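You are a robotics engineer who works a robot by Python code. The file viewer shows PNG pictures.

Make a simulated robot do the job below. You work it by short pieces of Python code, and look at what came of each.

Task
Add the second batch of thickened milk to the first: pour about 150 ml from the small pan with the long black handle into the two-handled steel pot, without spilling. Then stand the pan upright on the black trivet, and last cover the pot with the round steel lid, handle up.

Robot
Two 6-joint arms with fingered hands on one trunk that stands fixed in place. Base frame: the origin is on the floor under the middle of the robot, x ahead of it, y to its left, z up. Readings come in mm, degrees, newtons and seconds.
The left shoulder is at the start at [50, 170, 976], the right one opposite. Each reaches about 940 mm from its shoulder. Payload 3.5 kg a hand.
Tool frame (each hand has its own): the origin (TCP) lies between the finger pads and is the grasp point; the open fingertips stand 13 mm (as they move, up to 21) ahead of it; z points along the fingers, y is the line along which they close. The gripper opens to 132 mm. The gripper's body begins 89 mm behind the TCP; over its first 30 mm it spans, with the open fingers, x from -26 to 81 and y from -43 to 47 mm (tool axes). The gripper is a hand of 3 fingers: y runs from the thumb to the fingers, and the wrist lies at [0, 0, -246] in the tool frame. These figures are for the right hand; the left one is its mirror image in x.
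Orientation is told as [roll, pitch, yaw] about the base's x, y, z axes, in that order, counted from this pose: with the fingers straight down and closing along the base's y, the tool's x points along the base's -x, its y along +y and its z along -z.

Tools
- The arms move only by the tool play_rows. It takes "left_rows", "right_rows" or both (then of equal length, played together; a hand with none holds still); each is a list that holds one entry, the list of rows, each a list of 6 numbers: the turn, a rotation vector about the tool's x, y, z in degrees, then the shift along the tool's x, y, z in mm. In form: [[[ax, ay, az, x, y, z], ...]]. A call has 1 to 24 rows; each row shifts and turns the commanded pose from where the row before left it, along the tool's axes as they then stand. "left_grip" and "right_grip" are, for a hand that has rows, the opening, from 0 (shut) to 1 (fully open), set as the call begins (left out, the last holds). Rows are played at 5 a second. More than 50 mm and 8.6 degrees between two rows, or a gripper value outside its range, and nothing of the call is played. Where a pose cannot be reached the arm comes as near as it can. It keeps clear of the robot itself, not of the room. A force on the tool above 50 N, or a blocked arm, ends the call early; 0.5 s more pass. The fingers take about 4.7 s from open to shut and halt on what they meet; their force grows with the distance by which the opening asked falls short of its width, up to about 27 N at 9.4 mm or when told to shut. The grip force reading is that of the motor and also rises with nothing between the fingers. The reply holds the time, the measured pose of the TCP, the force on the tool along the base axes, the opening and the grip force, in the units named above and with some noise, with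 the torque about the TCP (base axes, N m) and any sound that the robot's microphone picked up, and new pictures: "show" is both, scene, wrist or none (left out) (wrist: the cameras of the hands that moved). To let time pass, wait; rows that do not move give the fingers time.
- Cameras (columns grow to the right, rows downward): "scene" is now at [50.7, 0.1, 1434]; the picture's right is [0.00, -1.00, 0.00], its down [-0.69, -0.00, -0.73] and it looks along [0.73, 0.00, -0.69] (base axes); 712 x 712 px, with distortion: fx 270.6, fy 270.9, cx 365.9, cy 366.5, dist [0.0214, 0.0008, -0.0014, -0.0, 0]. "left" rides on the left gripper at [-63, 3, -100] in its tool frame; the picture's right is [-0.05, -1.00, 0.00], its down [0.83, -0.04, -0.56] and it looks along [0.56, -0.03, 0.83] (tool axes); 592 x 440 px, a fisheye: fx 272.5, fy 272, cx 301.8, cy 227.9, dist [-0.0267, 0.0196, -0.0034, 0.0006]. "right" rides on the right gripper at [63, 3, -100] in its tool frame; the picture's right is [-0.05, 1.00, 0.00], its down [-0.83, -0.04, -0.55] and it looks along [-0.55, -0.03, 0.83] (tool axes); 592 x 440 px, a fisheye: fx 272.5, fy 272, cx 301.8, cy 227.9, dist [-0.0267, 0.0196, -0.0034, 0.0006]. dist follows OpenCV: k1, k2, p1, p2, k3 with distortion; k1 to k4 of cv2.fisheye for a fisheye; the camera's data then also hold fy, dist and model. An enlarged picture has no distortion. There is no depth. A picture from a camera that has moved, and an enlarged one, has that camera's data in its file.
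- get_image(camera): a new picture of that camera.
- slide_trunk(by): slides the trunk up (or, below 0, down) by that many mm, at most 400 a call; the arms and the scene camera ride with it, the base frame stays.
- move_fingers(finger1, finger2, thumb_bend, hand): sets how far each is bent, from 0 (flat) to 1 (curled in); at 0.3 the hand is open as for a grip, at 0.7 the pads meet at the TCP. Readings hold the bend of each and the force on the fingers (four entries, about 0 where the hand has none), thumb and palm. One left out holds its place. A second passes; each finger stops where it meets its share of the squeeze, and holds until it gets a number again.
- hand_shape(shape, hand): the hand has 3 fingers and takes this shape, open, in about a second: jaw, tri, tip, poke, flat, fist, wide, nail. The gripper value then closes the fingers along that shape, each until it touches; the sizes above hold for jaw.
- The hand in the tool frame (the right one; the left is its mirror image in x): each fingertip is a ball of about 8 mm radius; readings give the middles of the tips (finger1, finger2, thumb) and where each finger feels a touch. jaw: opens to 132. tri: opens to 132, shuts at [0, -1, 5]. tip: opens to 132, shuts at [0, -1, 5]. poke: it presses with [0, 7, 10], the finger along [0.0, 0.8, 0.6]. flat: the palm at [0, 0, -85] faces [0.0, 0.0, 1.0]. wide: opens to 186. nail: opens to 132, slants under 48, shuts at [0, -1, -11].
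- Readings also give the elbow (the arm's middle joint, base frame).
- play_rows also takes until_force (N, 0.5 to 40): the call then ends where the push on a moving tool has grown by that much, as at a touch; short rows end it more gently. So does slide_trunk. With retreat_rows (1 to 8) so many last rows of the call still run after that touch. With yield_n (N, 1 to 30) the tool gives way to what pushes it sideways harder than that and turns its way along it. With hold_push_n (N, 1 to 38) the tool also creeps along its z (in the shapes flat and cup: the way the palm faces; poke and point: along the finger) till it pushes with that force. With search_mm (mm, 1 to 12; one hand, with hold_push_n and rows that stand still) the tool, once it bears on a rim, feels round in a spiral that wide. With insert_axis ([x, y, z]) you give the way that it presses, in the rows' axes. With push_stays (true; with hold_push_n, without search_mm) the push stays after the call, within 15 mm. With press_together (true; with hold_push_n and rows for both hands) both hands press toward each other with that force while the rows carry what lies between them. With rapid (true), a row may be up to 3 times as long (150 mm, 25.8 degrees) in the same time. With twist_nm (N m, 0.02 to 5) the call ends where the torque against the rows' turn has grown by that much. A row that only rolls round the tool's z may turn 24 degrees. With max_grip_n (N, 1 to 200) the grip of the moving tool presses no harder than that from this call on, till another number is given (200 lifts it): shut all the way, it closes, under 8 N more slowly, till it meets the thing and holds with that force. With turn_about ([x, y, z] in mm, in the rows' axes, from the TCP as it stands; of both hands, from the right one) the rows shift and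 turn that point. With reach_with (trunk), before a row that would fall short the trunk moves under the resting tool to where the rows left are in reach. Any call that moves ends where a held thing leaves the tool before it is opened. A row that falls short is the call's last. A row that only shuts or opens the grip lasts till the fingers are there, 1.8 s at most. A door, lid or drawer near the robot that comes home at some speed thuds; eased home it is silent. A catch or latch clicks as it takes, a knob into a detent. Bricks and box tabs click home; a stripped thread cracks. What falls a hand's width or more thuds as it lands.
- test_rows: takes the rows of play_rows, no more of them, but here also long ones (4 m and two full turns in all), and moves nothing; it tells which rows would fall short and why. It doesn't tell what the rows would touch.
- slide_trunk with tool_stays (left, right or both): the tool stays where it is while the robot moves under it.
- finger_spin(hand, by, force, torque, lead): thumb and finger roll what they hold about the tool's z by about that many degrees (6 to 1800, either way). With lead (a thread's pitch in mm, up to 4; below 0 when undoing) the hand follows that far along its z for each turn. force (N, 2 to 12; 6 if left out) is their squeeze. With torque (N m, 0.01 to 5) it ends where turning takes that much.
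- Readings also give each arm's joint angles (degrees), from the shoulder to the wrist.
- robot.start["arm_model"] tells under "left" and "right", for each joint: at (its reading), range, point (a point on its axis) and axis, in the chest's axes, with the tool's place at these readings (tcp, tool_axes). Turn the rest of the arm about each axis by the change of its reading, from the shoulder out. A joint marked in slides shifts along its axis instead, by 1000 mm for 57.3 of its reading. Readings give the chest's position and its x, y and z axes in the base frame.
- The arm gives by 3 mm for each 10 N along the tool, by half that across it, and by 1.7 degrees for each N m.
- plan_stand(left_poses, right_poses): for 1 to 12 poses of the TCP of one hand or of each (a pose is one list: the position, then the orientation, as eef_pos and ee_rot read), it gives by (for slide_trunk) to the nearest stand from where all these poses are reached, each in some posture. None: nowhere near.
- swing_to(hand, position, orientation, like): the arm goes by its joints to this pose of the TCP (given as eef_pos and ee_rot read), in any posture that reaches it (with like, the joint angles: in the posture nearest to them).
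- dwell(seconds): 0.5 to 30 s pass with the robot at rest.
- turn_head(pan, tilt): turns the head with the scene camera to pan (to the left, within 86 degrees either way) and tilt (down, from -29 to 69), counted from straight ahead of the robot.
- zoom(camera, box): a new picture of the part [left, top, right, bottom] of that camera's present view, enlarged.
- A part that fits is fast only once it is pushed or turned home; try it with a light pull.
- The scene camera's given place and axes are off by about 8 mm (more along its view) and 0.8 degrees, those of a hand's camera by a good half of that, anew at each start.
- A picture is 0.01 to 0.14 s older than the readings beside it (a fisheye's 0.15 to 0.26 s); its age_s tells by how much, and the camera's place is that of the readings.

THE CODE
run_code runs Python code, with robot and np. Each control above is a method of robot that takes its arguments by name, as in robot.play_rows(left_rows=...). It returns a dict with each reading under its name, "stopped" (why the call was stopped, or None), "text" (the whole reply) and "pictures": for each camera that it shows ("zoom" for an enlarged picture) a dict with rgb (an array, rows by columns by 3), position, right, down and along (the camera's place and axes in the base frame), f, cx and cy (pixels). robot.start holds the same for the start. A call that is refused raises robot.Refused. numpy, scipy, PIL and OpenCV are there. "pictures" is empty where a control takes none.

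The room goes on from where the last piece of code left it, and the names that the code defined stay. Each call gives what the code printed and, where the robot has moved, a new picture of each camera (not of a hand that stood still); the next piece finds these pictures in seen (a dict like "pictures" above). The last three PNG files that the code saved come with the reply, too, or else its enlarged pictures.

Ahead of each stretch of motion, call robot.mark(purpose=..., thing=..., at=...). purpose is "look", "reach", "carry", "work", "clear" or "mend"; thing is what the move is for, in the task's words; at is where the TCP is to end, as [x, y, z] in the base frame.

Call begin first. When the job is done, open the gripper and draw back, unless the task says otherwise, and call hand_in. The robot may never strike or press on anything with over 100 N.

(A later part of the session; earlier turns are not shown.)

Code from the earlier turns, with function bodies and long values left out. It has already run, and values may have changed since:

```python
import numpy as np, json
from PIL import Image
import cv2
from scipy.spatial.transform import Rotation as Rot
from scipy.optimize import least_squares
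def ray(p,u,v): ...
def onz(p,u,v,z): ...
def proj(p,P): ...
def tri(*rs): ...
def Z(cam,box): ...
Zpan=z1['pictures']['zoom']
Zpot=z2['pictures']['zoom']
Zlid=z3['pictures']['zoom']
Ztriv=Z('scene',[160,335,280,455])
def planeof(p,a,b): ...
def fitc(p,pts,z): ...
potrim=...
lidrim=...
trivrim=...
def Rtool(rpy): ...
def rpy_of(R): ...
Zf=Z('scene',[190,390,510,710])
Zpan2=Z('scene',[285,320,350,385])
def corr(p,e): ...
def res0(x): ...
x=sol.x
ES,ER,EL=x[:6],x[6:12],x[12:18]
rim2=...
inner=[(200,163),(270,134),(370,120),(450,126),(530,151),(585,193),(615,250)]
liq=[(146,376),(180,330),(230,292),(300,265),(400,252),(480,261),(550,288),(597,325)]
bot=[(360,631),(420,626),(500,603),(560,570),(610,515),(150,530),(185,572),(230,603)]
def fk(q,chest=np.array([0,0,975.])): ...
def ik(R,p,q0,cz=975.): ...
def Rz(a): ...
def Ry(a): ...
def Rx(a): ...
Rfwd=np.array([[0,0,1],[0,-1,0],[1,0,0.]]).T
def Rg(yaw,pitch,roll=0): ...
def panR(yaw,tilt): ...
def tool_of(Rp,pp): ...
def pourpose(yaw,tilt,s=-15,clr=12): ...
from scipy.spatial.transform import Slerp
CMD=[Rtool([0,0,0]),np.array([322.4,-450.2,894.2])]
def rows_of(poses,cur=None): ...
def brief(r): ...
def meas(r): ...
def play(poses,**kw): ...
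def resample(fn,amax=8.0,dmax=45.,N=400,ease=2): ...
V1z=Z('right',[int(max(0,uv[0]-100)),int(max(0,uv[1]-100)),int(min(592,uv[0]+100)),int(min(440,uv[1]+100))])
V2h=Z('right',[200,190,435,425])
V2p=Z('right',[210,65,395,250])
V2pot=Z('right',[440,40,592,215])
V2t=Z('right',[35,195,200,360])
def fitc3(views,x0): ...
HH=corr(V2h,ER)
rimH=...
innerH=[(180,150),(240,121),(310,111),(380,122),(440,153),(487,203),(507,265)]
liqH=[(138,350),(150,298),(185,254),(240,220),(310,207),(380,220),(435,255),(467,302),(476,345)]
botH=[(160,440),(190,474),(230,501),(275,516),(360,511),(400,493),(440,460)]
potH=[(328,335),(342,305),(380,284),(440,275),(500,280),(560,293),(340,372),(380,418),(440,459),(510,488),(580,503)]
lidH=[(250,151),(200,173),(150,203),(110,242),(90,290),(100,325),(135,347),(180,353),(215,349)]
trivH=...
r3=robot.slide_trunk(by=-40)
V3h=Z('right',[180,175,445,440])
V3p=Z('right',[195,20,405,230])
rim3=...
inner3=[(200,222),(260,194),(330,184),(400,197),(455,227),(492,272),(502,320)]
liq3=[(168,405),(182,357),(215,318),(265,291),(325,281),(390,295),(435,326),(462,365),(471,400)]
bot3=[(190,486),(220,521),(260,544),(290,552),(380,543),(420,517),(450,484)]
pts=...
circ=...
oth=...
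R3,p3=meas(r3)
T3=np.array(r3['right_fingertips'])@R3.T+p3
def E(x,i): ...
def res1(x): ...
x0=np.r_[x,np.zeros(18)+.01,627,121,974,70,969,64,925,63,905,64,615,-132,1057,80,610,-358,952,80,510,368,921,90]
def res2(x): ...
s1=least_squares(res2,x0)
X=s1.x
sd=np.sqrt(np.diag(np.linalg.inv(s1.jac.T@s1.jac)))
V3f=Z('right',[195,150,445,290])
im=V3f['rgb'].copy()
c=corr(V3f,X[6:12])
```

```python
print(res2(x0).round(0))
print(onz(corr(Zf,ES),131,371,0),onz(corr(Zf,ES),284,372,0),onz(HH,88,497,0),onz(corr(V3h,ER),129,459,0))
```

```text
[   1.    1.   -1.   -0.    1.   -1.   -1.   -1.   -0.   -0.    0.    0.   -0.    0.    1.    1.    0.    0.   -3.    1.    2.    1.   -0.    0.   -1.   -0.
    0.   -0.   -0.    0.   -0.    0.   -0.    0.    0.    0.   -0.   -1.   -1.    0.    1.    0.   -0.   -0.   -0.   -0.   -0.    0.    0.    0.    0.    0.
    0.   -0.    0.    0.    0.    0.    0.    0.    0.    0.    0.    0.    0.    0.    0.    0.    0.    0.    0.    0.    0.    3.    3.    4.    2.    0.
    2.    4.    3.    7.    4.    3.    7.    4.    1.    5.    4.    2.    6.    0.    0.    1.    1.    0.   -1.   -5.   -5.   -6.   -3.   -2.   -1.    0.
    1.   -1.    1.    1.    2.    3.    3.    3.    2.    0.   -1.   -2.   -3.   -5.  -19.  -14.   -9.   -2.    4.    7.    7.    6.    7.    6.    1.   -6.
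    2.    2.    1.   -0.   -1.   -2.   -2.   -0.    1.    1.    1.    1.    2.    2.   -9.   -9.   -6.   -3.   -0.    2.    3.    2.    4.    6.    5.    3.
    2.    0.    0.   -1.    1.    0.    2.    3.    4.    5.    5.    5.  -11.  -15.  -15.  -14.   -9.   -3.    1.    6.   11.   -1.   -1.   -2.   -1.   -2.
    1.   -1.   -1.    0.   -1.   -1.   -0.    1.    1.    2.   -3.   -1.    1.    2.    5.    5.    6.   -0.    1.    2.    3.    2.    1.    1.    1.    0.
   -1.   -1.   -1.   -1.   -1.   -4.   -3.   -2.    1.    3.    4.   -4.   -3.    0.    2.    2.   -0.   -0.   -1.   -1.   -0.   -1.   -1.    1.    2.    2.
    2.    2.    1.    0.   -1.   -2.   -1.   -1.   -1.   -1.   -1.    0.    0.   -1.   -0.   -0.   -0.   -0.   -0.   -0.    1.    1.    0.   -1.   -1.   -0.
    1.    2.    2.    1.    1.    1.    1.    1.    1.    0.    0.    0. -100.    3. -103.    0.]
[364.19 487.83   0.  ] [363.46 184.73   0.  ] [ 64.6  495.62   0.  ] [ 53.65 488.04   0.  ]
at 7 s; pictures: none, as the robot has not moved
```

```python
sil=[[(849,462),(870,412),(915,381),(865,508)],[(822,660),(840,613),(885,585),(840,705)],[(251,600),(235,550),(190,517),(243,632)]]
def res2(x):
    r=list(res1(x)[:-4]);A=onz(corr(Zf,x[:6]),131,371,0);B=onz(corr(Zf,x[:6]),588,374,0);d=(A-B)/3;A=A+[-d[1],d[0],0]
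    for p,i,uv in((V2h,2,(88,497)),(V3h,3,(129,459))): r+=list((onz(corr(p,E(x,i)),*uv,0)-A)[:2]/3)
    c=corr(V3f,x[6:12])
    for T,S in zip(T3,sil):
        for u,v in S:
            o,d=ray(c,u/2-.25,v/2-.25);r.append((np.linalg.norm(np.cross(T-o,d))-8.3)/1.5)
    return np.array(r)
s1=least_squares(res2,x0);X=s1.x
print(X[:6],X[6:12],X[19:37].reshape(3,6));print('pan',X[37:39],X[39:47]);print(X[47:].reshape(3,4));print((s1.fun**2).mean(),s1.fun[-16:])
sd=np.sqrt(np.diag(np.linalg.inv(s1.jac.T@s1.jac)));print(sd[:12],sd[37:])
for k,v in pts.items(): print(k,tri(*[ray(corr(p,E(X,i)),*uv) for p,i,uv in v]))
print('hole bottom rear',tri(ray(corr(V2h,E(X,2)),291,479),ray(corr(V3h,E(X,3)),319,498)))
im=V3f['rgb'].copy()
c=corr(V3f,X[6:12])
for T in T3:
    d=T-c['position'];L=np.linalg.norm(d);d/=L;a=np.cross(d,[0,0,1]);a/=np.linalg.norm(a);b=np.cross(d,a)
    for t in np.linspace(0,6.28,40): cv2.circle(im,tuple(int(round(v)) for v in proj(c,T+8*(a*np.cos(t)+b*np.sin(t)))[0]),1,(255,0,0),-1)
Image.fromarray(im).save('a.png')
```

```text
[ 0.29  0.99 -0.65 -1.78  2.49 -3.78] [-0.25 -0.12 -0.2  -4.88 -2.64  2.  ] [[-0.04 -0.06  0.   -0.24  0.42  0.04]
 [-0.22  0.08 -0.27  1.07  0.26  1.44]
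 [ 0.19 -0.17  0.03 -1.1   0.18 -1.25]]
pan [629.72 121.68] [972.23  69.59 967.12  63.92 922.75  63.77 905.49  65.52]
[[ 614.05 -132.13 1058.65   80.47]
 [ 612.7  -361.58  946.66   80.96]
 [ 510.49  365.9   922.13   89.33]]
0.567006804328574 [ 0.51 -0.21 -0.38  0.78 -0.21 -0.98 -1.24  0.27  0.23  0.06  0.    0.12  0.03 -0.15 -0.07  0.16]
[0.06 0.09 0.09 1.33 1.09 1.38 0.09 0.08 0.12 0.56 0.62 1.34] [1.33 0.72 1.51 0.25 1.6  0.57 1.65 0.3  1.72 0.45 1.56 1.02 1.43 0.4  4.85 3.51 4.4  0.96 1.41 1.49 1.86 0.5 ]
root (array([540.42, 121.08, 969.53]), [0.4622100509976863, 0.1475376012076696, 0.33038927535234774])
spout (array([628.86, 197.75, 970.83]), [0.47910006727312904, 0.15118369958658634, 0.3515543316313492])
seamc (array([425.26, 210.83, 902.79]), [0.20891670611296853, 0.19006447027501322, 0.3629274693397638])
seamk (array([490.53, 212.32, 902.14]), [0.1791245737656463, 0.13798412239554644, 0.22241597751054196])
holeF (array([ 427.31,  121.53, 1002.97]), [0.19637512980956476, 0.19591714559402829, 0.1924010630407438])
holeB (array([ 413.8 ,  121.36, 1003.48]), [0.14365088872841303, 0.41375773213435446, 0.2973274339845603])
hob (array([991.97,   8.53, 903.87]), [0.5962847812607018, 0.5962847812605316])
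hole bottom rear (array([411.81, 121.45, 981.66]), [0.07912566319776142, 0.07912566319775192])
at 7 s; pictures: a.png
```

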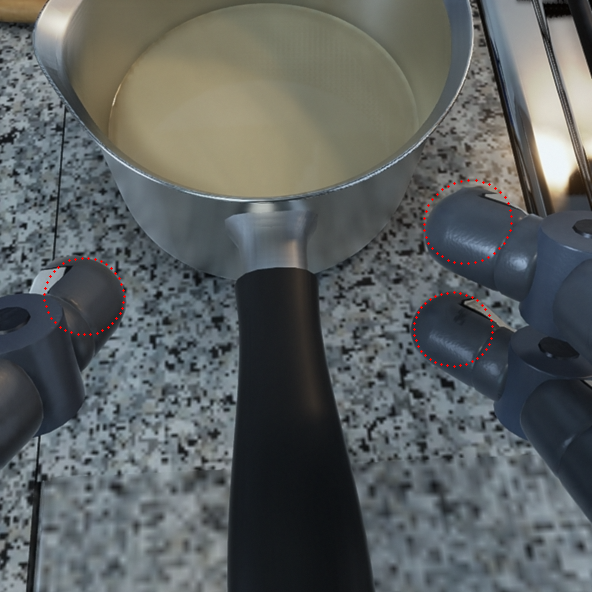

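```python
ES,ER=X[:6].copy(),X[6:12].copy()
C0=corr(Zpan,ES);C2=corr(V2h,E(X,2));C3=corr(V3h,E(X,3))
def show(im,name,box=None,s=2,gamma=1):
    im=np.array(im)
    if box: im=im[box[1]:box[3],box[0]:box[2]]
    im=(255*(im/255.)**gamma).astype(np.uint8)
    Image.fromarray(im).resize((int(im.shape[1]*s),int(im.shape[0]*s)),Image.BICUBIC).save(name)
show(Zpan['rgb'],'a.png',[200,360,400,620],4,0.6)
for v,(a,b) in {80:(259,319),120:(261,322),160:(259,330),200:(256,341),260:(253,353),320:(253,363),380:(255,372),440:(257,380),480:(260,382)}.items():
    z=np.interp(v,[75,480],[961,992]);A=onz(C3,a,v,z);B=onz(C3,b,v,z);print(v,(A+B)/2,np.linalg.norm(A-B))
```

```text
80 [537.03 121.19 961.38] 24.325842400004515
120 [519.09 121.37 964.44] 23.409027271596326
160 [502.89 121.37 967.51] 25.808508025702345
200 [488.26 121.04 970.57] 29.2824633034373
260 [468.98 121.11 975.16] 31.830904478142866
320 [452.51 121.04 979.75] 32.386200537180706
380 [438.48 120.87 984.35] 31.88751888203483
440 [426.62 120.87 988.94] 31.054518531881385
480 [419.78 121.09 992.  ] 29.281750048735077
at 7 s; pictures: a.png
```

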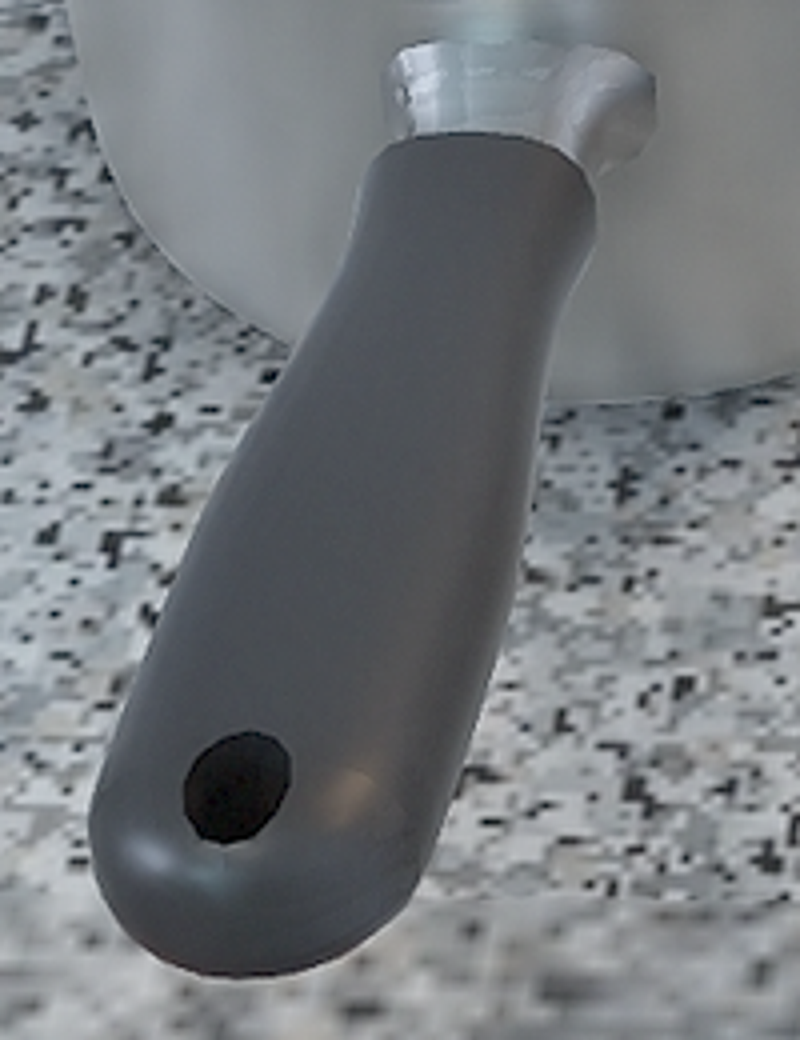

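```python
def ony(p,u,v,y):
    o,d=ray(p,u,v);return o+d*(y-o[1])/d[1]
f4=lambda u,v:(200+(u+.5)/4-.5,360+(v+.5)/4-.5)
for v,(a,b) in {200:(360,596),260:(346,584),320:(316,559),400:(272,546),500:(214,527),600:(168,514),700:(127,490),800:(92,452)}.items():
    P=ony(C0,*f4((a+b)/2,v),121.3);print(v,P,np.linalg.norm(onz(C0,*f4(a,v),P[2])-onz(C0,*f4(b,v),P[2])))
print(ony(C0,*f4(237,787),121.4), ony(C0,*f4(465,132),121.2))
# root outline in a plane across the handle
n=np.array([np.cos(.27),0,-np.sin(.27)]);P0=np.array([540.4,121.1,969.5])
for c,uvs in ((C0,[f4(*u) for u in [(372,162),(395,141),(450,131),(520,136),(570,158),(592,185),(597,225)]]),(corr(V3f,E(X,3)),[(u/2,v/2) for u,v in [(470,572),(480,553),(510,540),(555,534),(605,538),(630,548),(637,570)]])):
    for uv in uvs:
        o,d=ray(c,*uv);print(o+d*((P0-o)@n)/(d@n))
```

```text
200 [539.18 121.3  961.51] 24.849437147256584
260 [529.58 121.3  962.  ] 24.79004109391569
320 [514.31 121.3  968.31] 24.728536175954112
400 [498.07 121.3  973.17] 27.239088198957074
500 [477.78 121.3  979.99] 30.17194317572509
600 [461.62 121.3  983.23] 32.60293295168596
700 [445.25 121.3  987.37] 33.37440093209055
800 [428.49 121.3  992.64] 32.216147663135395
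[ 419.74  121.4  1004.46] [537.67 121.2  972.78]
[539.57 131.93 966.5 ]
[540.25 129.32 968.94]
[540.58 123.47 970.16]
[540.45 116.16 969.69]
[539.77 111.09 967.23]
[538.92 108.97 964.15]
[537.64 108.75 959.53]
[538.36 133.62 962.15]
[539.5  131.89 966.26]
[540.18 127.44 968.71]
[540.38 121.01 969.44]
[539.98 113.86 968.  ]
[539.3  110.16 965.53]
[537.91 108.88 960.49]
at 7 s; pictures: none, as the robot has not moved
```

```python
def line(R1,p1,n=None,cur=None,amax=7,dmax=40,ease=1):
    R0,p0=cur or CMD;R0=R0.copy();p0=p0.copy();p1=np.array(p1,float)
    sl=Slerp([0,1],Rot.from_matrix([R0,R1]))
    fn=lambda t:(sl(min(1,max(0,t))).as_matrix(),p0+(p1-p0)*t)
    if n: return [fn((i+1)/n) for i in range(n)]
    return resample(fn,amax,dmax,ease=ease)
robot.mark(purpose='reach',thing='small pan with the long black handle',at=[522,121,968])
r4=play(line(Rg(0,39.3),[523,122.7,968.4],n=8),until_force=3,show='wrist')
V4=Z('right',[170,130,450,410])
```

```text
stopped None t 9.5
  right_eef_pos [522.4, 120.3, 969.0]
  right_ee_rot [0.4, 50.8, -179.5]
  right_contact_force [-0.4, 0.2, -0.2]
  right_wrist_torque [-0.03, -0.02, 0.02]
  right_grip_width 59.7
  right_grip_force 0.0
  right_finger forces [0.0, 0.0, 0.1, 0.0, 0.0, 0.0]
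  right_fingertips [[12.2, 38.2, 5.7], [-12.7, 38.8, 4.6], [0.0, -39.3, 3.7]]
  right_joint angles [-46.0, 115.0, 0.0, 1.4, -34.8, -77.2, 131.6]
  chest position [-0.5, 1.1, 935.8]
 * right joints allow a turn about the tool's z of [40.0, -300.0]
  cmd [523.  122.7 968.4] [  0.   50.7 180. ]
at 9 s; pictures: scene, right, 040_zoom.png
```

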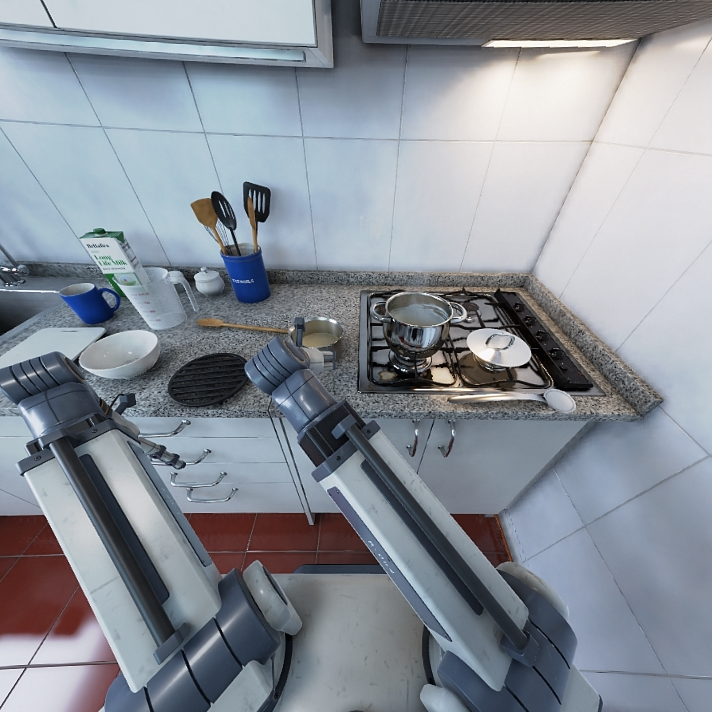

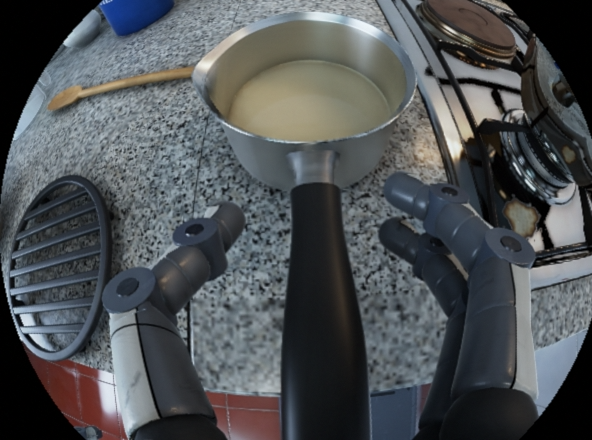

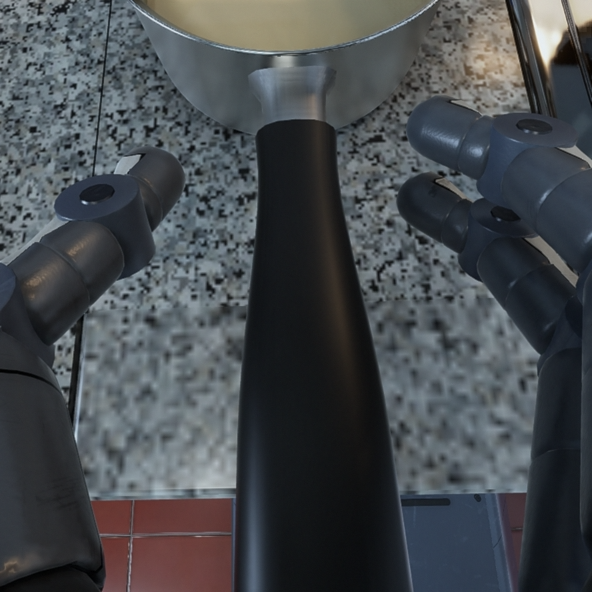

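```python
C4=corr(V4,ER)
print(proj(C4,[[540.4,121.1,969.5],[519,121.3+11.7,966.5],[519,121.3-11.7,966.5],[452,121+16.2*.96,985],[452,121-16.2*.96,985]]))
print(tri(ray(C4,296,119),ray(corr(V2p,E(X,2)),320,518),ray(corr(V3p,E(X,3)),332,540)))
V4p=Z('right',[180,0,430,200])
def circle(c,r,R=np.eye(3),n=72):
    t=np.linspace(0,2*np.pi,n,endpoint=False);return np.array(c)+(np.stack([r*np.cos(t),r*np.sin(t),0*t],1))@R.T
def draw(p,sets,name,s=2):
    im=np.array(Image.fromarray(p['rgb']).resize((p['rgb'].shape[1]*s,p['rgb'].shape[0]*s),Image.BICUBIC))
    for P,col in sets:
        for u,v in proj(p,P):
            if abs(u)<5e3 and abs(v)<5e3: cv2.circle(im,(int(round((u+.5)*s-.5)),int(round((v+.5)*s-.5))),2,col,-1)
    Image.fromarray(im).save(name)
draw(corr(V4p,ER),[(circle([629.7,121.7,972.2],69.6),(255,0,0)),(circle([629.7,121.7,922.7],63.8),(0,0,255)),(circle([629.7,121.7,967.1],63.9),(0,255,0)),(circle([629.7,121.7,903],64.5),(255,255,0))],'a.png')
```

```text
[[287.19 122.01]
 [247.24 198.11]
 [331.23 195.27]
 [221.48 507.92]
 [384.42 505.93]]
(array([538.54, 120.51, 974.22]), [1.845374597134876, 0.8244611104705721, 1.100265274829314])
at 9 s; pictures: a.png
```

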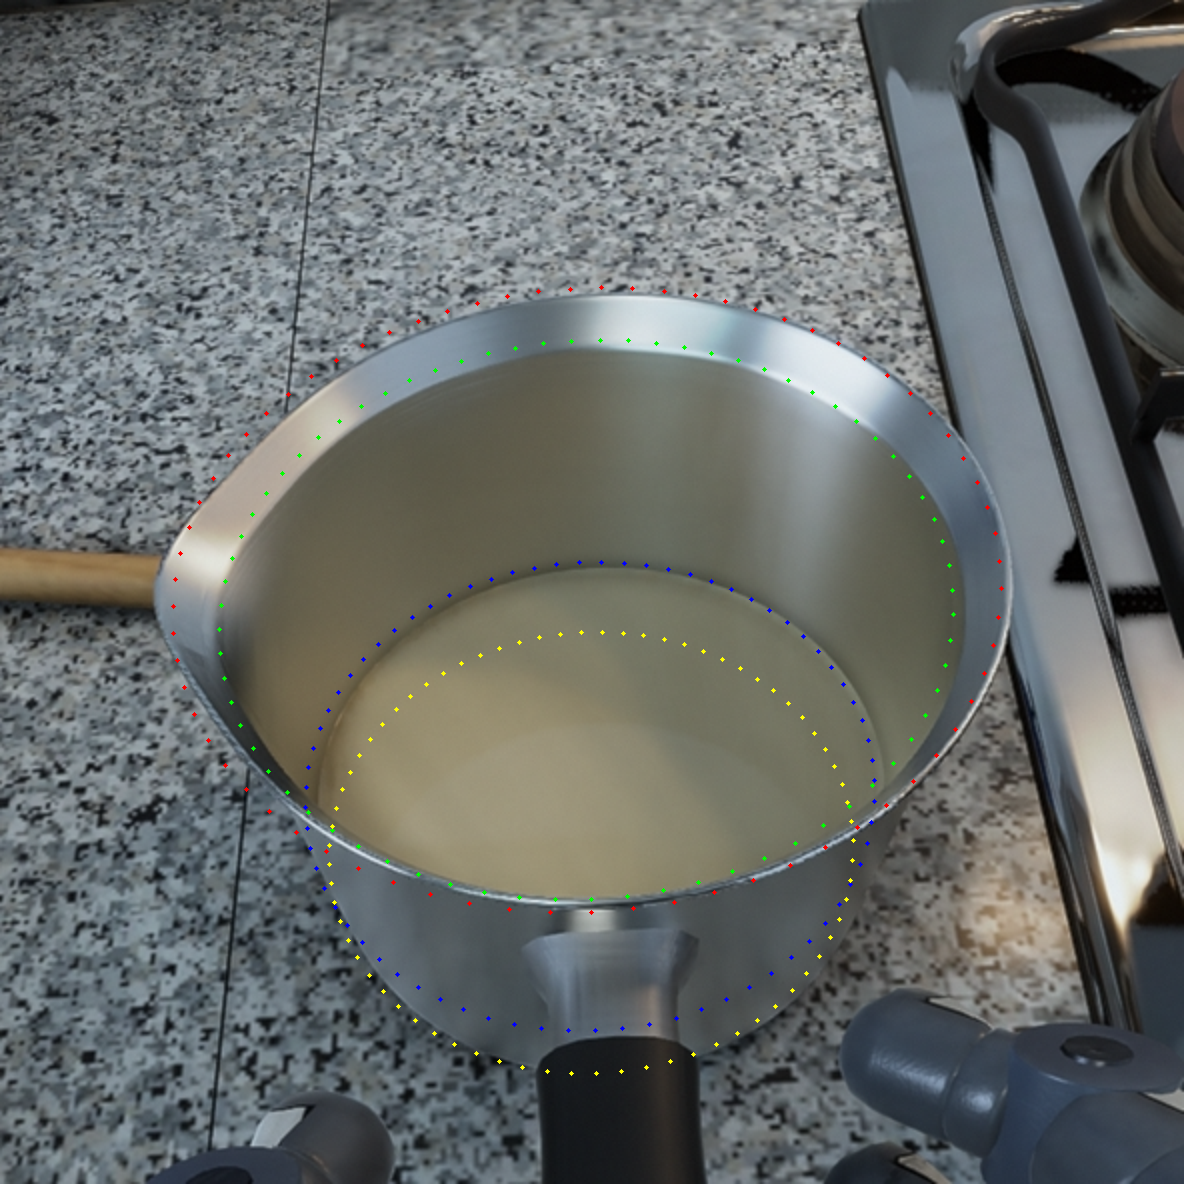

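```python
r5=play([tuple(CMD)]*2,right_grip=0.0,show='wrist');print(r5['text'])
V5=Z('right',[200,130,420,350])
V5p=Z('right',[180,0,430,200])
```

```text
stopped None t 12.6
  right_eef_pos [522.9, 119.9, 969.5]
  right_ee_rot [0.5, 50.9, -179.5]
  right_contact_force [2.3, -0.7, 1.9]
  right_wrist_torque [-0.04, -0.1, -0.08]
  right_grip_width 15.4
  right_grip_force 27.2
  right_finger forces [11.5, 10.8, 0.0, 0.0, 19.7, 0.0]
  right_fingertips [[12.4, 10.9, 5.6], [-11.9, 18.7, 5.1], [-0.6, -16.3, 2.6]]
  right_joint angles [-46.0, 115.0, 0.0, 1.5, -35.0, -77.2, 131.8]
  chest position [-0.4, 1.0, 935.9]
 * left_mean force [-0.11, -0.05, -0.01]
 * right_mean force [0.17, -0.29, 0.5]
 * right_touch [[6.7, 10.3, 13.8], [-9.8, 13.1, 4.0], [-1.6, -9.5, 4.9]]
 * right joints allow a turn about the tool's z of [40.0, -300.0]
  cmd [523.  122.7 968.4] [  0.   50.7 180. ]
time: 12.6
left_eef_pos: [321.9, 450.2, 851.6]
left_ee_rot: [-0.1, 0.0, 0.0]
left_contact_force: [0.2, 0.6, 0.3]
left_mean force: [-0.11, -0.05, -0.01]
left_wrist_torque: [0.04, -0.01, 0.0]
left_grip_width: 132.1
left_grip_force: 0.0
left_shape: jaw
left_bend: [0.3, 0.3, 0.3]
left_finger forces: [0.0, 0.1, 0.1, 0.0, 0.0, 0.0]
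left_fingertips: [[-11.8, 73.8, 5.1], [12.0, 74.2, 5.4], [0.7, -75.3, 3.7]]
left_joint angles: [45.8, 112.5, 0.0, 0.2, -0.1, -112.5, 44.1]
left_elbow: [259.5, 383.9, 1059.1]
right_eef_pos: [522.9, 119.9, 969.5]
right_ee_rot: [0.5, 50.9, -179.5]
right_contact_force: [2.3, -0.7, 1.9]
right_mean force: [0.17, -0.29, 0.5]
right_wrist_torque: [-0.04, -0.1, -0.08]
right_grip_width: 15.4
right_grip_force: 27.2
right_shape: jaw
right_bend: [0.68, 0.64, 0.65]
right_finger forces: [11.5, 10.8, 0.0, 0.0, 19.7, 0.0]
right_fingertips: [[12.4, 10.9, 5.6], [-11.9, 18.7, 5.1], [-0.6, -16.3, 2.6]]
right_touch: [[6.7, 10.3, 13.8], [-9.8, 13.1, 4.0], [-1.6, -9.5, 4.9]]
right_joint angles: [-46.0, 115.0, 0.0, 1.5, -35.0, -77.2, 131.8]
right_elbow: [264.4, 55.4, 1083.2]
right joints allow a turn about the tool's z of: [40.0, -300.0]
trunk travel left (down, up): [-421.0, 289.0]
chest position: [-0.4, 1.0, 935.9]
chest axes: [[1.0, 0.0, -0.0005], [0.0, 1.0, -0.0006], [0.0005, 0.0006, 1.0]]
head pan, tilt: [0.1, 43.4]
at 13 s; pictures: scene, right, 044_zoom.png, 045_zoom.png
```

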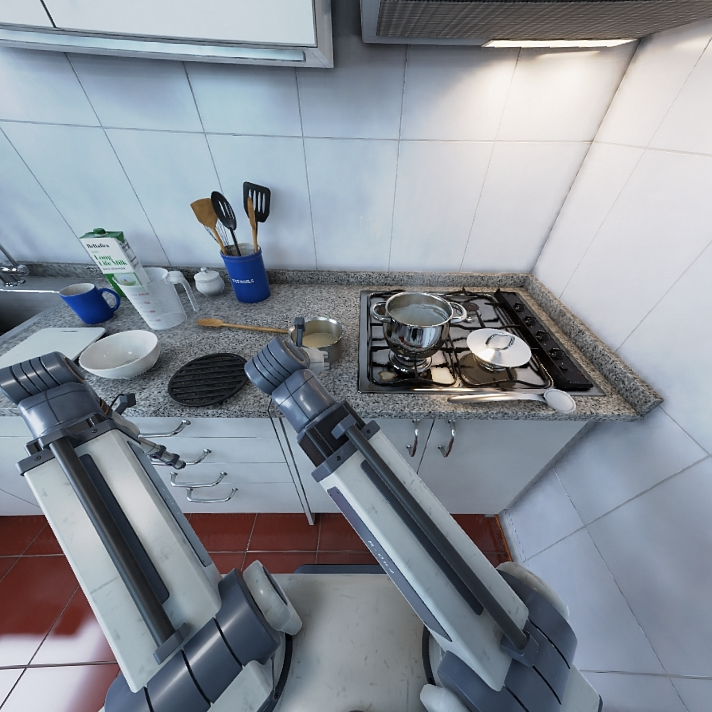

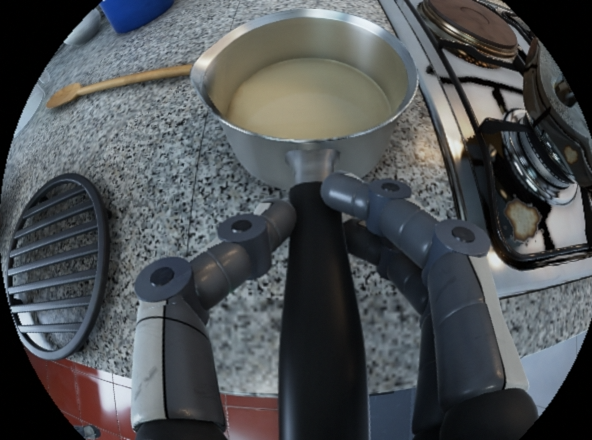

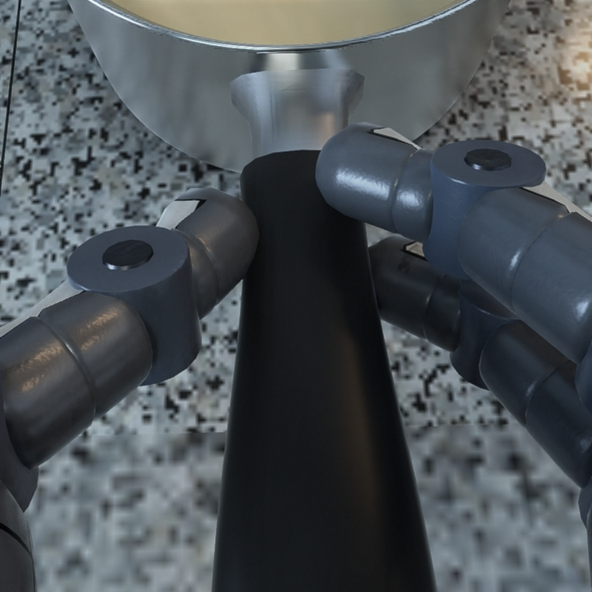

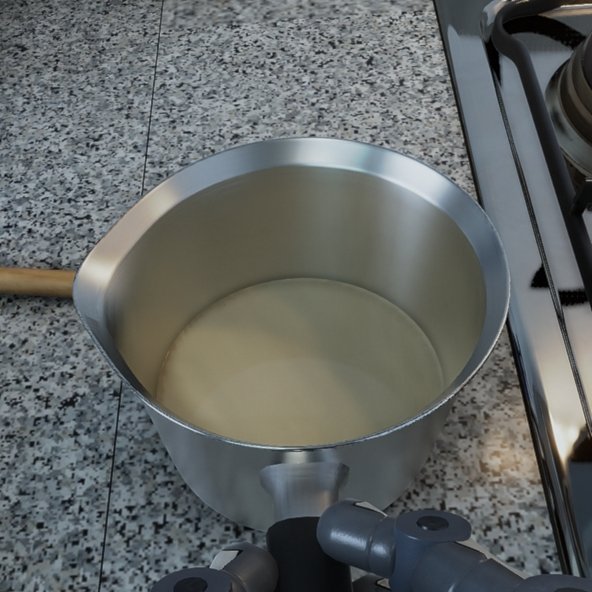

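```python
robot.mark(purpose='carry',thing='small pan with the long black handle',at=[600,-250,1135])
Rc,pc=CMD[0].copy(),CMD[1].copy()
r6=play([(Rc,pc+[0,0,d]) for d in (3,7,13,20,27,32,35,35,35,35,35)],show='wrist')
V6p=Z('right',[180,0,430,200])
```

```text
stopped stopped in row 6 (right hand): the held thing left the tool; the commanded pose is now the measured one t 13.9
  right_eef_pos [522.0, 120.6, 995.0]
  right_ee_rot [0.2, 50.7, -179.5]
  right_contact_force [0.4, 0.7, -0.8]
  right_wrist_torque [0.04, -0.01, 0.02]
  right_grip_width 4.3
  right_grip_force 0.1
  right_finger forces [0.0, 0.0, 0.0, 0.0, 0.0, 0.1]
  right_fingertips [[12.0, 2.3, 3.0], [-11.8, 7.4, 3.0], [-0.4, -8.1, 2.6]]
  right_joint angles [-45.9, 118.0, 0.0, 2.1, -34.3, -79.6, 129.8]
  chest position [-0.5, 1.1, 935.8]
 * right joints allow a turn about the tool's z of [40.0, -300.0]
 * stopped in row 6 (right hand) the held thing left the tool; the commanded pose is now the measured one
  cmd [522.  120.6 995. ] [   0.2   50.7 -179.5]
at 14 s; pictures: scene, right, 048_zoom.png
```

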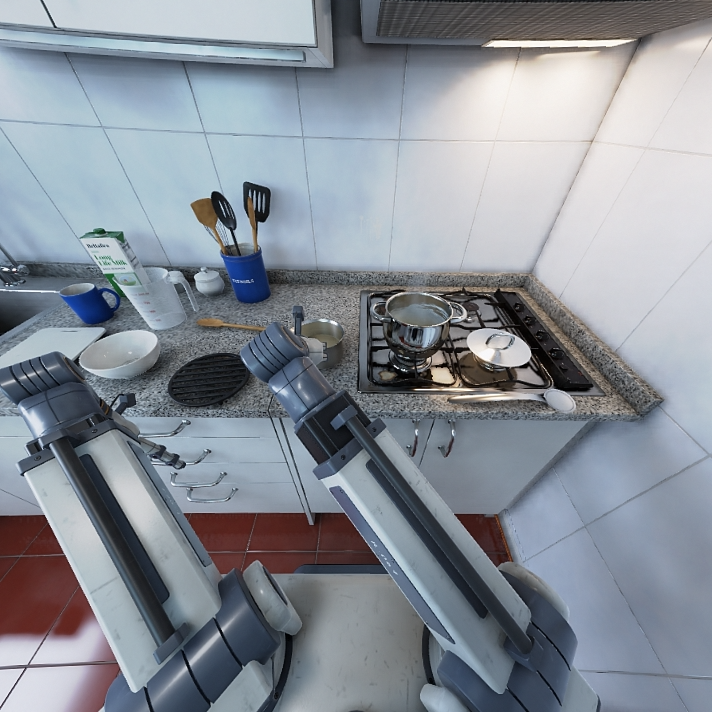

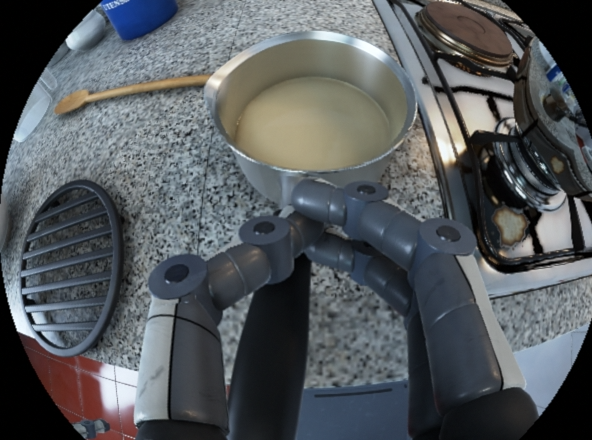

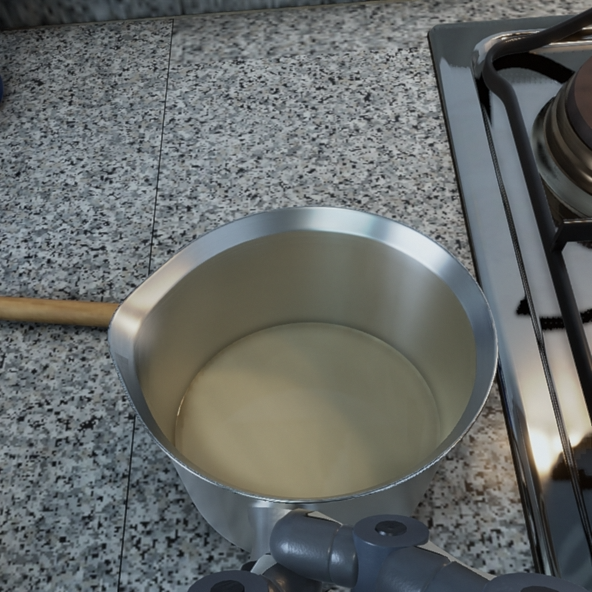

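```python
import time
V6h=Z('right',[150,200,390,440])
S6=Z('scene',[265,295,385,415])
def gsim(rho,dep,mu,mup,W=4.0,gap=0.,s0=0.,beta=0.,tilts=(0,20,42,52,65),dyn=1.15,bb=0.,steps=500,verbose=False):
    rho,dep,mu,mup,W,gap,s0,beta,bb=[np.array(a,float) for a in np.broadcast_arrays(rho,dep,mu,mup,W,gap,s0,beta,bb)];N=len(rho)
    # handle frame: s ahead along handle, y left, u up; origin at the neck
    al=np.radians(15.86)+np.arcsin((np.hypot(10.7*np.cos(np.radians(rho)),17*np.sin(np.radians(rho)))+dep+gap)/95.1)
    H=(Rot.from_euler('x',rho[:,None],degrees=True)*Rot.from_euler('z',beta[:,None],degrees=True)*Rot.from_euler('y',al[:,None])).as_matrix()@Rfwd
    up=Rot.from_euler('x',rho[:,None],degrees=True).as_matrix()[:,:,2]
    o=-dep[:,None]*up+s0[:,None]*[1,0,0]-4.5*H[:,:,2]
    def sdf(P):
        s=P[...,0];a=np.interp(s,[-120,-110,-75,-40,-23,-6,15,16,35],[10,14.6,16.2,14.6,12.9,11.7,12.3,10,10]);b=np.interp(s,[-120,-100,-50,-6,15],[8,10.7,10.5,8.7,9])+bb.reshape((-1,)+(1,)*(s.ndim-1))*(s>-40)
        return a,b
    TH=np.linspace(0,2*np.pi,49)[:-1];m=2.3/1.3
    def hfun(a,b,t): return (np.abs(a*np.cos(t))**m+np.abs(b*np.sin(t))**m)**(1/m)
    def dist(P,t):
        a,b=sdf(P);f=lambda t:P[...,1]*np.cos(t)+P[...,2]*np.sin(t)-hfun(a,b,t)
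        for _ in range(2): t=t+(f(t+.01)-f(t-.01))/.02/24
        a2,b2=sdf(P+[1,0,0]);n=np.stack([-(hfun(a2,b2,t)-hfun(a,b,t)),np.cos(t),np.sin(t)],-1)
        return f(t),n/np.linalg.norm(n,axis=-1,keepdims=True),t
    sg=np.array([1,1,-1.]);tx=np.array([12,-12,0.]);K=np.array([12500,12500,27400.]);share=np.array([11,11,20.])
    Kinv=np.linalg.inv([[11424,3800],[3800,1891]])
    yt=np.full((N,3),23.);d=np.zeros((N,3,2));lam=np.zeros((N,4));lam[:,3]=.5
    R=np.tile(np.eye(3),(N,1,1));p=np.zeros((N,3));Ft=np.zeros((N,4,3));t=None
    seg=np.array([[0,21,-15],[0,21,-15],[0,-21,-15],[0,80,0.]]);rad=np.array([8.,8,8,1]);MU=np.stack([mu,mu,mu,mup],1)
    segw=np.einsum('nij,kj->nki',H,seg);Aold=None;dp=np.zeros((N,3));dw=np.zeros((N,3));out=[]
    B=Ry(15.8).T
    sched=[(0,0)]*400+[(g,0) for g in np.linspace(0,1,steps)]+[(1,0)]*200;marks=[len(sched)-1]
    for a,b in zip(tilts,tilts[1:]): sched+=[(1,x) for x in np.linspace(a,b,steps//2)]+[(1,b)]*250;marks.append(len(sched)-1)
    for it,(g,tl) in enumerate(sched):
        A=np.zeros((N,4,3));A[:,:3,0]=tx;A[:,:3,1]=sg*(yt+d[:,:,0]);A[:,:3,2]=2.5+d[:,:,1];A[:,3]=[-25,-40,-87.3]
        A=np.einsum('nij,nkj->nki',H,A)+o[:,None]
        C=A+lam[...,None]*segw;Pl=np.einsum('nji,nkj->nki',R,C-p[:,None])
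        if t is None: t=np.arctan2(Pl[...,2],Pl[...,1]);Aold=A
        D,n,t=dist(Pl,t);n=np.einsum('nij,nkj->nki',R,n)
        lam=np.clip(lam-8*(n*segw).sum(-1)/(seg**2).sum(-1),0,1)
        Fn=np.clip(rad-D,0,4)*15;cp=C-n*rad[:,None];r=cp-p[:,None]
        rel=(A-Aold)-(dp[:,None]+np.cross(dw[:,None],r));Aold=A
        Ft=Ft+15*rel;Ft-=n*(Ft*n).sum(-1,keepdims=True);L=np.linalg.norm(Ft,axis=-1)+1e-9;Ft*=np.minimum(1,MU*Fn/L)[...,None]
        F=Ft-n*Fn[...,None];Fs=F.sum(1);T=np.cross(r,F).sum(1)
        gv=B@Rx(tl)@[0,0,-1.];wl=np.interp(tl,[42,65],[2.5,.8]);cl=B@[104,np.interp(tl,[0,20,42,65],[0,19,33,50]),np.interp(tl,[0,42],[-52,-41])]
        for w,c in((W,B@[82,0,-30]),(wl+0*W,cl)):
            f=g*dyn*w[:,None]*gv;Fs=Fs+f;T=T+np.cross(R@c,f)
        if g<.3:
            k=1-g/.3;Fs-=k*2*p;T-=k*3e4*Rot.from_matrix(R).as_rotvec()*[.2,1,1]
        dp=np.clip(Fs/110,-.1,.1);dw=np.clip(T/[2e4,3e5,3e5],-.004,.004)
        dead=np.linalg.norm(p,axis=1)>25;dp[dead]=0;dw[dead]=0
        p=p+dp;R=Rot.from_rotvec(dw).as_matrix()@R
        Fh=-np.einsum('nji,nkj->nki',H,F[:,:3]);q=np.stack([Fh[...,1]*sg,Fh[...,2]],-1)
        d+=(q-K[:,None]*(d@Kinv))/80
        yt=np.maximum(yt-.08*((np.linalg.norm(Fh,axis=-1)<share)&(d[...,0]<11))*(g==0),0)
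        if it in marks:
            out.append(np.degrees(Rot.from_matrix(R).magnitude())+99*dead)
            if verbose: print(tl,'Fn',Fn,'use',np.linalg.norm(Ft,axis=-1)/(Fn+1e-6),'y',sg*(yt+d[...,0]),'p',p,'rot',np.degrees(Rot.from_matrix(R).as_rotvec()))
    return np.array(out).T
t0=time.time()
mus=np.array([.4,.6,.8,1.,1.2,1.5])
for dep in(-2,-3.5): print('first grip',dep,gsim(0,dep,mus,mus,gap=2,tilts=(0,)).T)
print(time.time()-t0)
```

```text
first grip -2 [[18.37  5.33  3.18  3.11  3.07  3.07]]
first grip -3.5 [[16.81 14.25  2.78  3.25  3.3   3.37]]
0.7243332862854004
at 14 s; pictures: 050_zoom.png, 051_zoom.png
```

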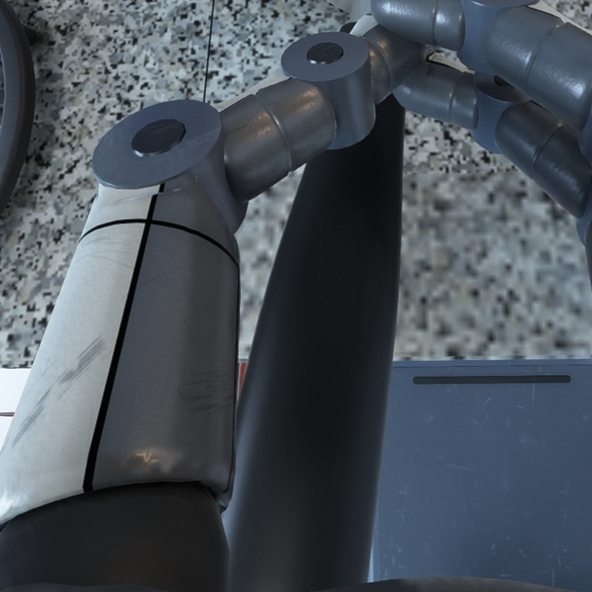

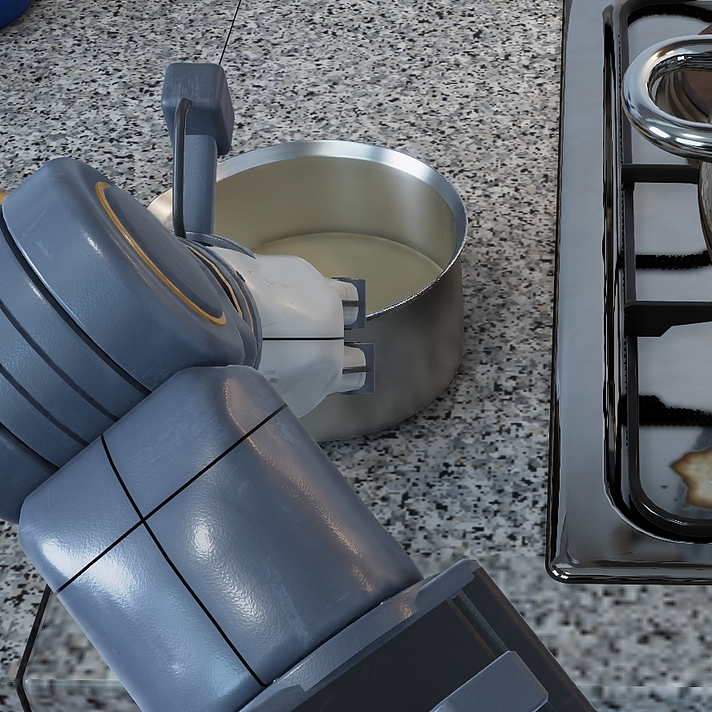

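```python
mus=np.array([.2,.3,.4,.5,.6,.7,.85,1.,1.25])
def sweep(rhos,deps,**kw):
    Rr,Dd,Mm=np.meshgrid(rhos,deps,mus,indexing='ij');f=kw.pop('f',1)
    o=gsim(Rr.ravel(),Dd.ravel(),Mm.ravel(),Mm.ravel()*f,**kw).reshape(len(rhos),len(deps),len(mus),-1)
    def mn(ok):
        ok=np.flip(np.cumprod(np.flip(ok,-1),-1),-1).astype(bool);return np.where(ok.any(-1),mus[ok.argmax(-1)],9)
    a=mn(o[...,0]<10);b=mn(o.max(-1)<10)
    print(kw,'deps',deps)
    for i,r in enumerate(rhos): print(' rho',r,'lift',a[i],'all',b[i])
sweep([-15,0,10,20,30,40],[-3,0,2,4,6,8,10,13],W=4,gap=1)
sweep([-15,0,10,20,30,40],[-3,0,2,4,6,8,10,13],W=6.5,gap=1)
```

```text
{'W': 4, 'gap': 1} deps [-3, 0, 2, 4, 6, 8, 10, 13]
 rho -15 lift [0.6 0.5 0.3 0.2 0.2 0.3 0.5 0.6] all [1.25 1.25 1.   1.25 1.25 1.25 1.25 9.  ]
 rho 0 lift [0.7 0.5 0.3 0.2 0.2 0.2 0.2 0.2] all [0.85 0.5  0.5  0.6  0.6  0.7  0.85 1.25]
 rho 10 lift [0.7 0.5 0.2 0.2 0.2 0.3 0.2 0.2] all [0.85 0.6  0.4  0.5  0.5  0.5  0.6  0.85]
 rho 20 lift [0.85 0.5  0.3  0.2  0.2  0.2  0.3  0.2 ] all [1.   0.6  0.4  0.3  0.4  0.4  0.5  0.85]
 rho 30 lift [0.85 0.5  0.4  0.3  0.2  0.2  0.4  0.6 ] all [1.25 0.7  0.5  0.3  0.3  0.4  0.5  0.85]
 rho 40 lift [0.85 0.6  0.4  0.3  0.3  0.3  0.4  0.7 ] all [1.25 0.85 0.5  0.4  0.3  0.4  0.5  0.85]
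{'W': 6.5, 'gap': 1} deps [-3, 0, 2, 4, 6, 8, 10, 13]
 rho -15 lift [0.85 0.6  0.5  0.2  0.2  0.3  0.5  0.6 ] all [9. 9. 9. 9. 9. 9. 9. 9.]
 rho 0 lift [0.85 0.6  0.4  0.2  0.2  0.2  0.2  0.2 ] all [1.   0.85 0.85 0.85 1.   1.   1.25 9.  ]
 rho 10 lift [1.  0.6 0.4 0.2 0.2 0.3 0.3 0.2] all [1.25 0.7  0.6  0.6  0.7  0.7  0.85 1.  ]
 rho 20 lift [1.  0.6 0.4 0.2 0.2 0.2 0.4 0.2] all [1.25 0.85 0.5  0.5  0.5  0.5  0.6  0.85]
 rho 30 lift [1.  0.6 0.4 0.3 0.5 0.2 0.4 0.6] all [9.   0.85 0.6  0.3  0.5  0.4  0.5  0.85]
 rho 40 lift [1.  0.7 0.5 0.4 0.5 0.4 0.4 0.7] all [9.   0.85 0.6  0.4  0.5  0.4  0.4  0.7 ]
at 14 s; pictures: none, as the robot has not moved
```

```python
show(V6p['rgb'],'a.png',[80,180,520,592],2.5);show(V6h['rgb'],'b.png',None,2,0.6)
print(V6p['position'],V6h['position'])
```

```text
[ 483.5  117.  1106.3] [ 483.5  117.  1106.3]
at 14 s; pictures: a.png, b.png
```

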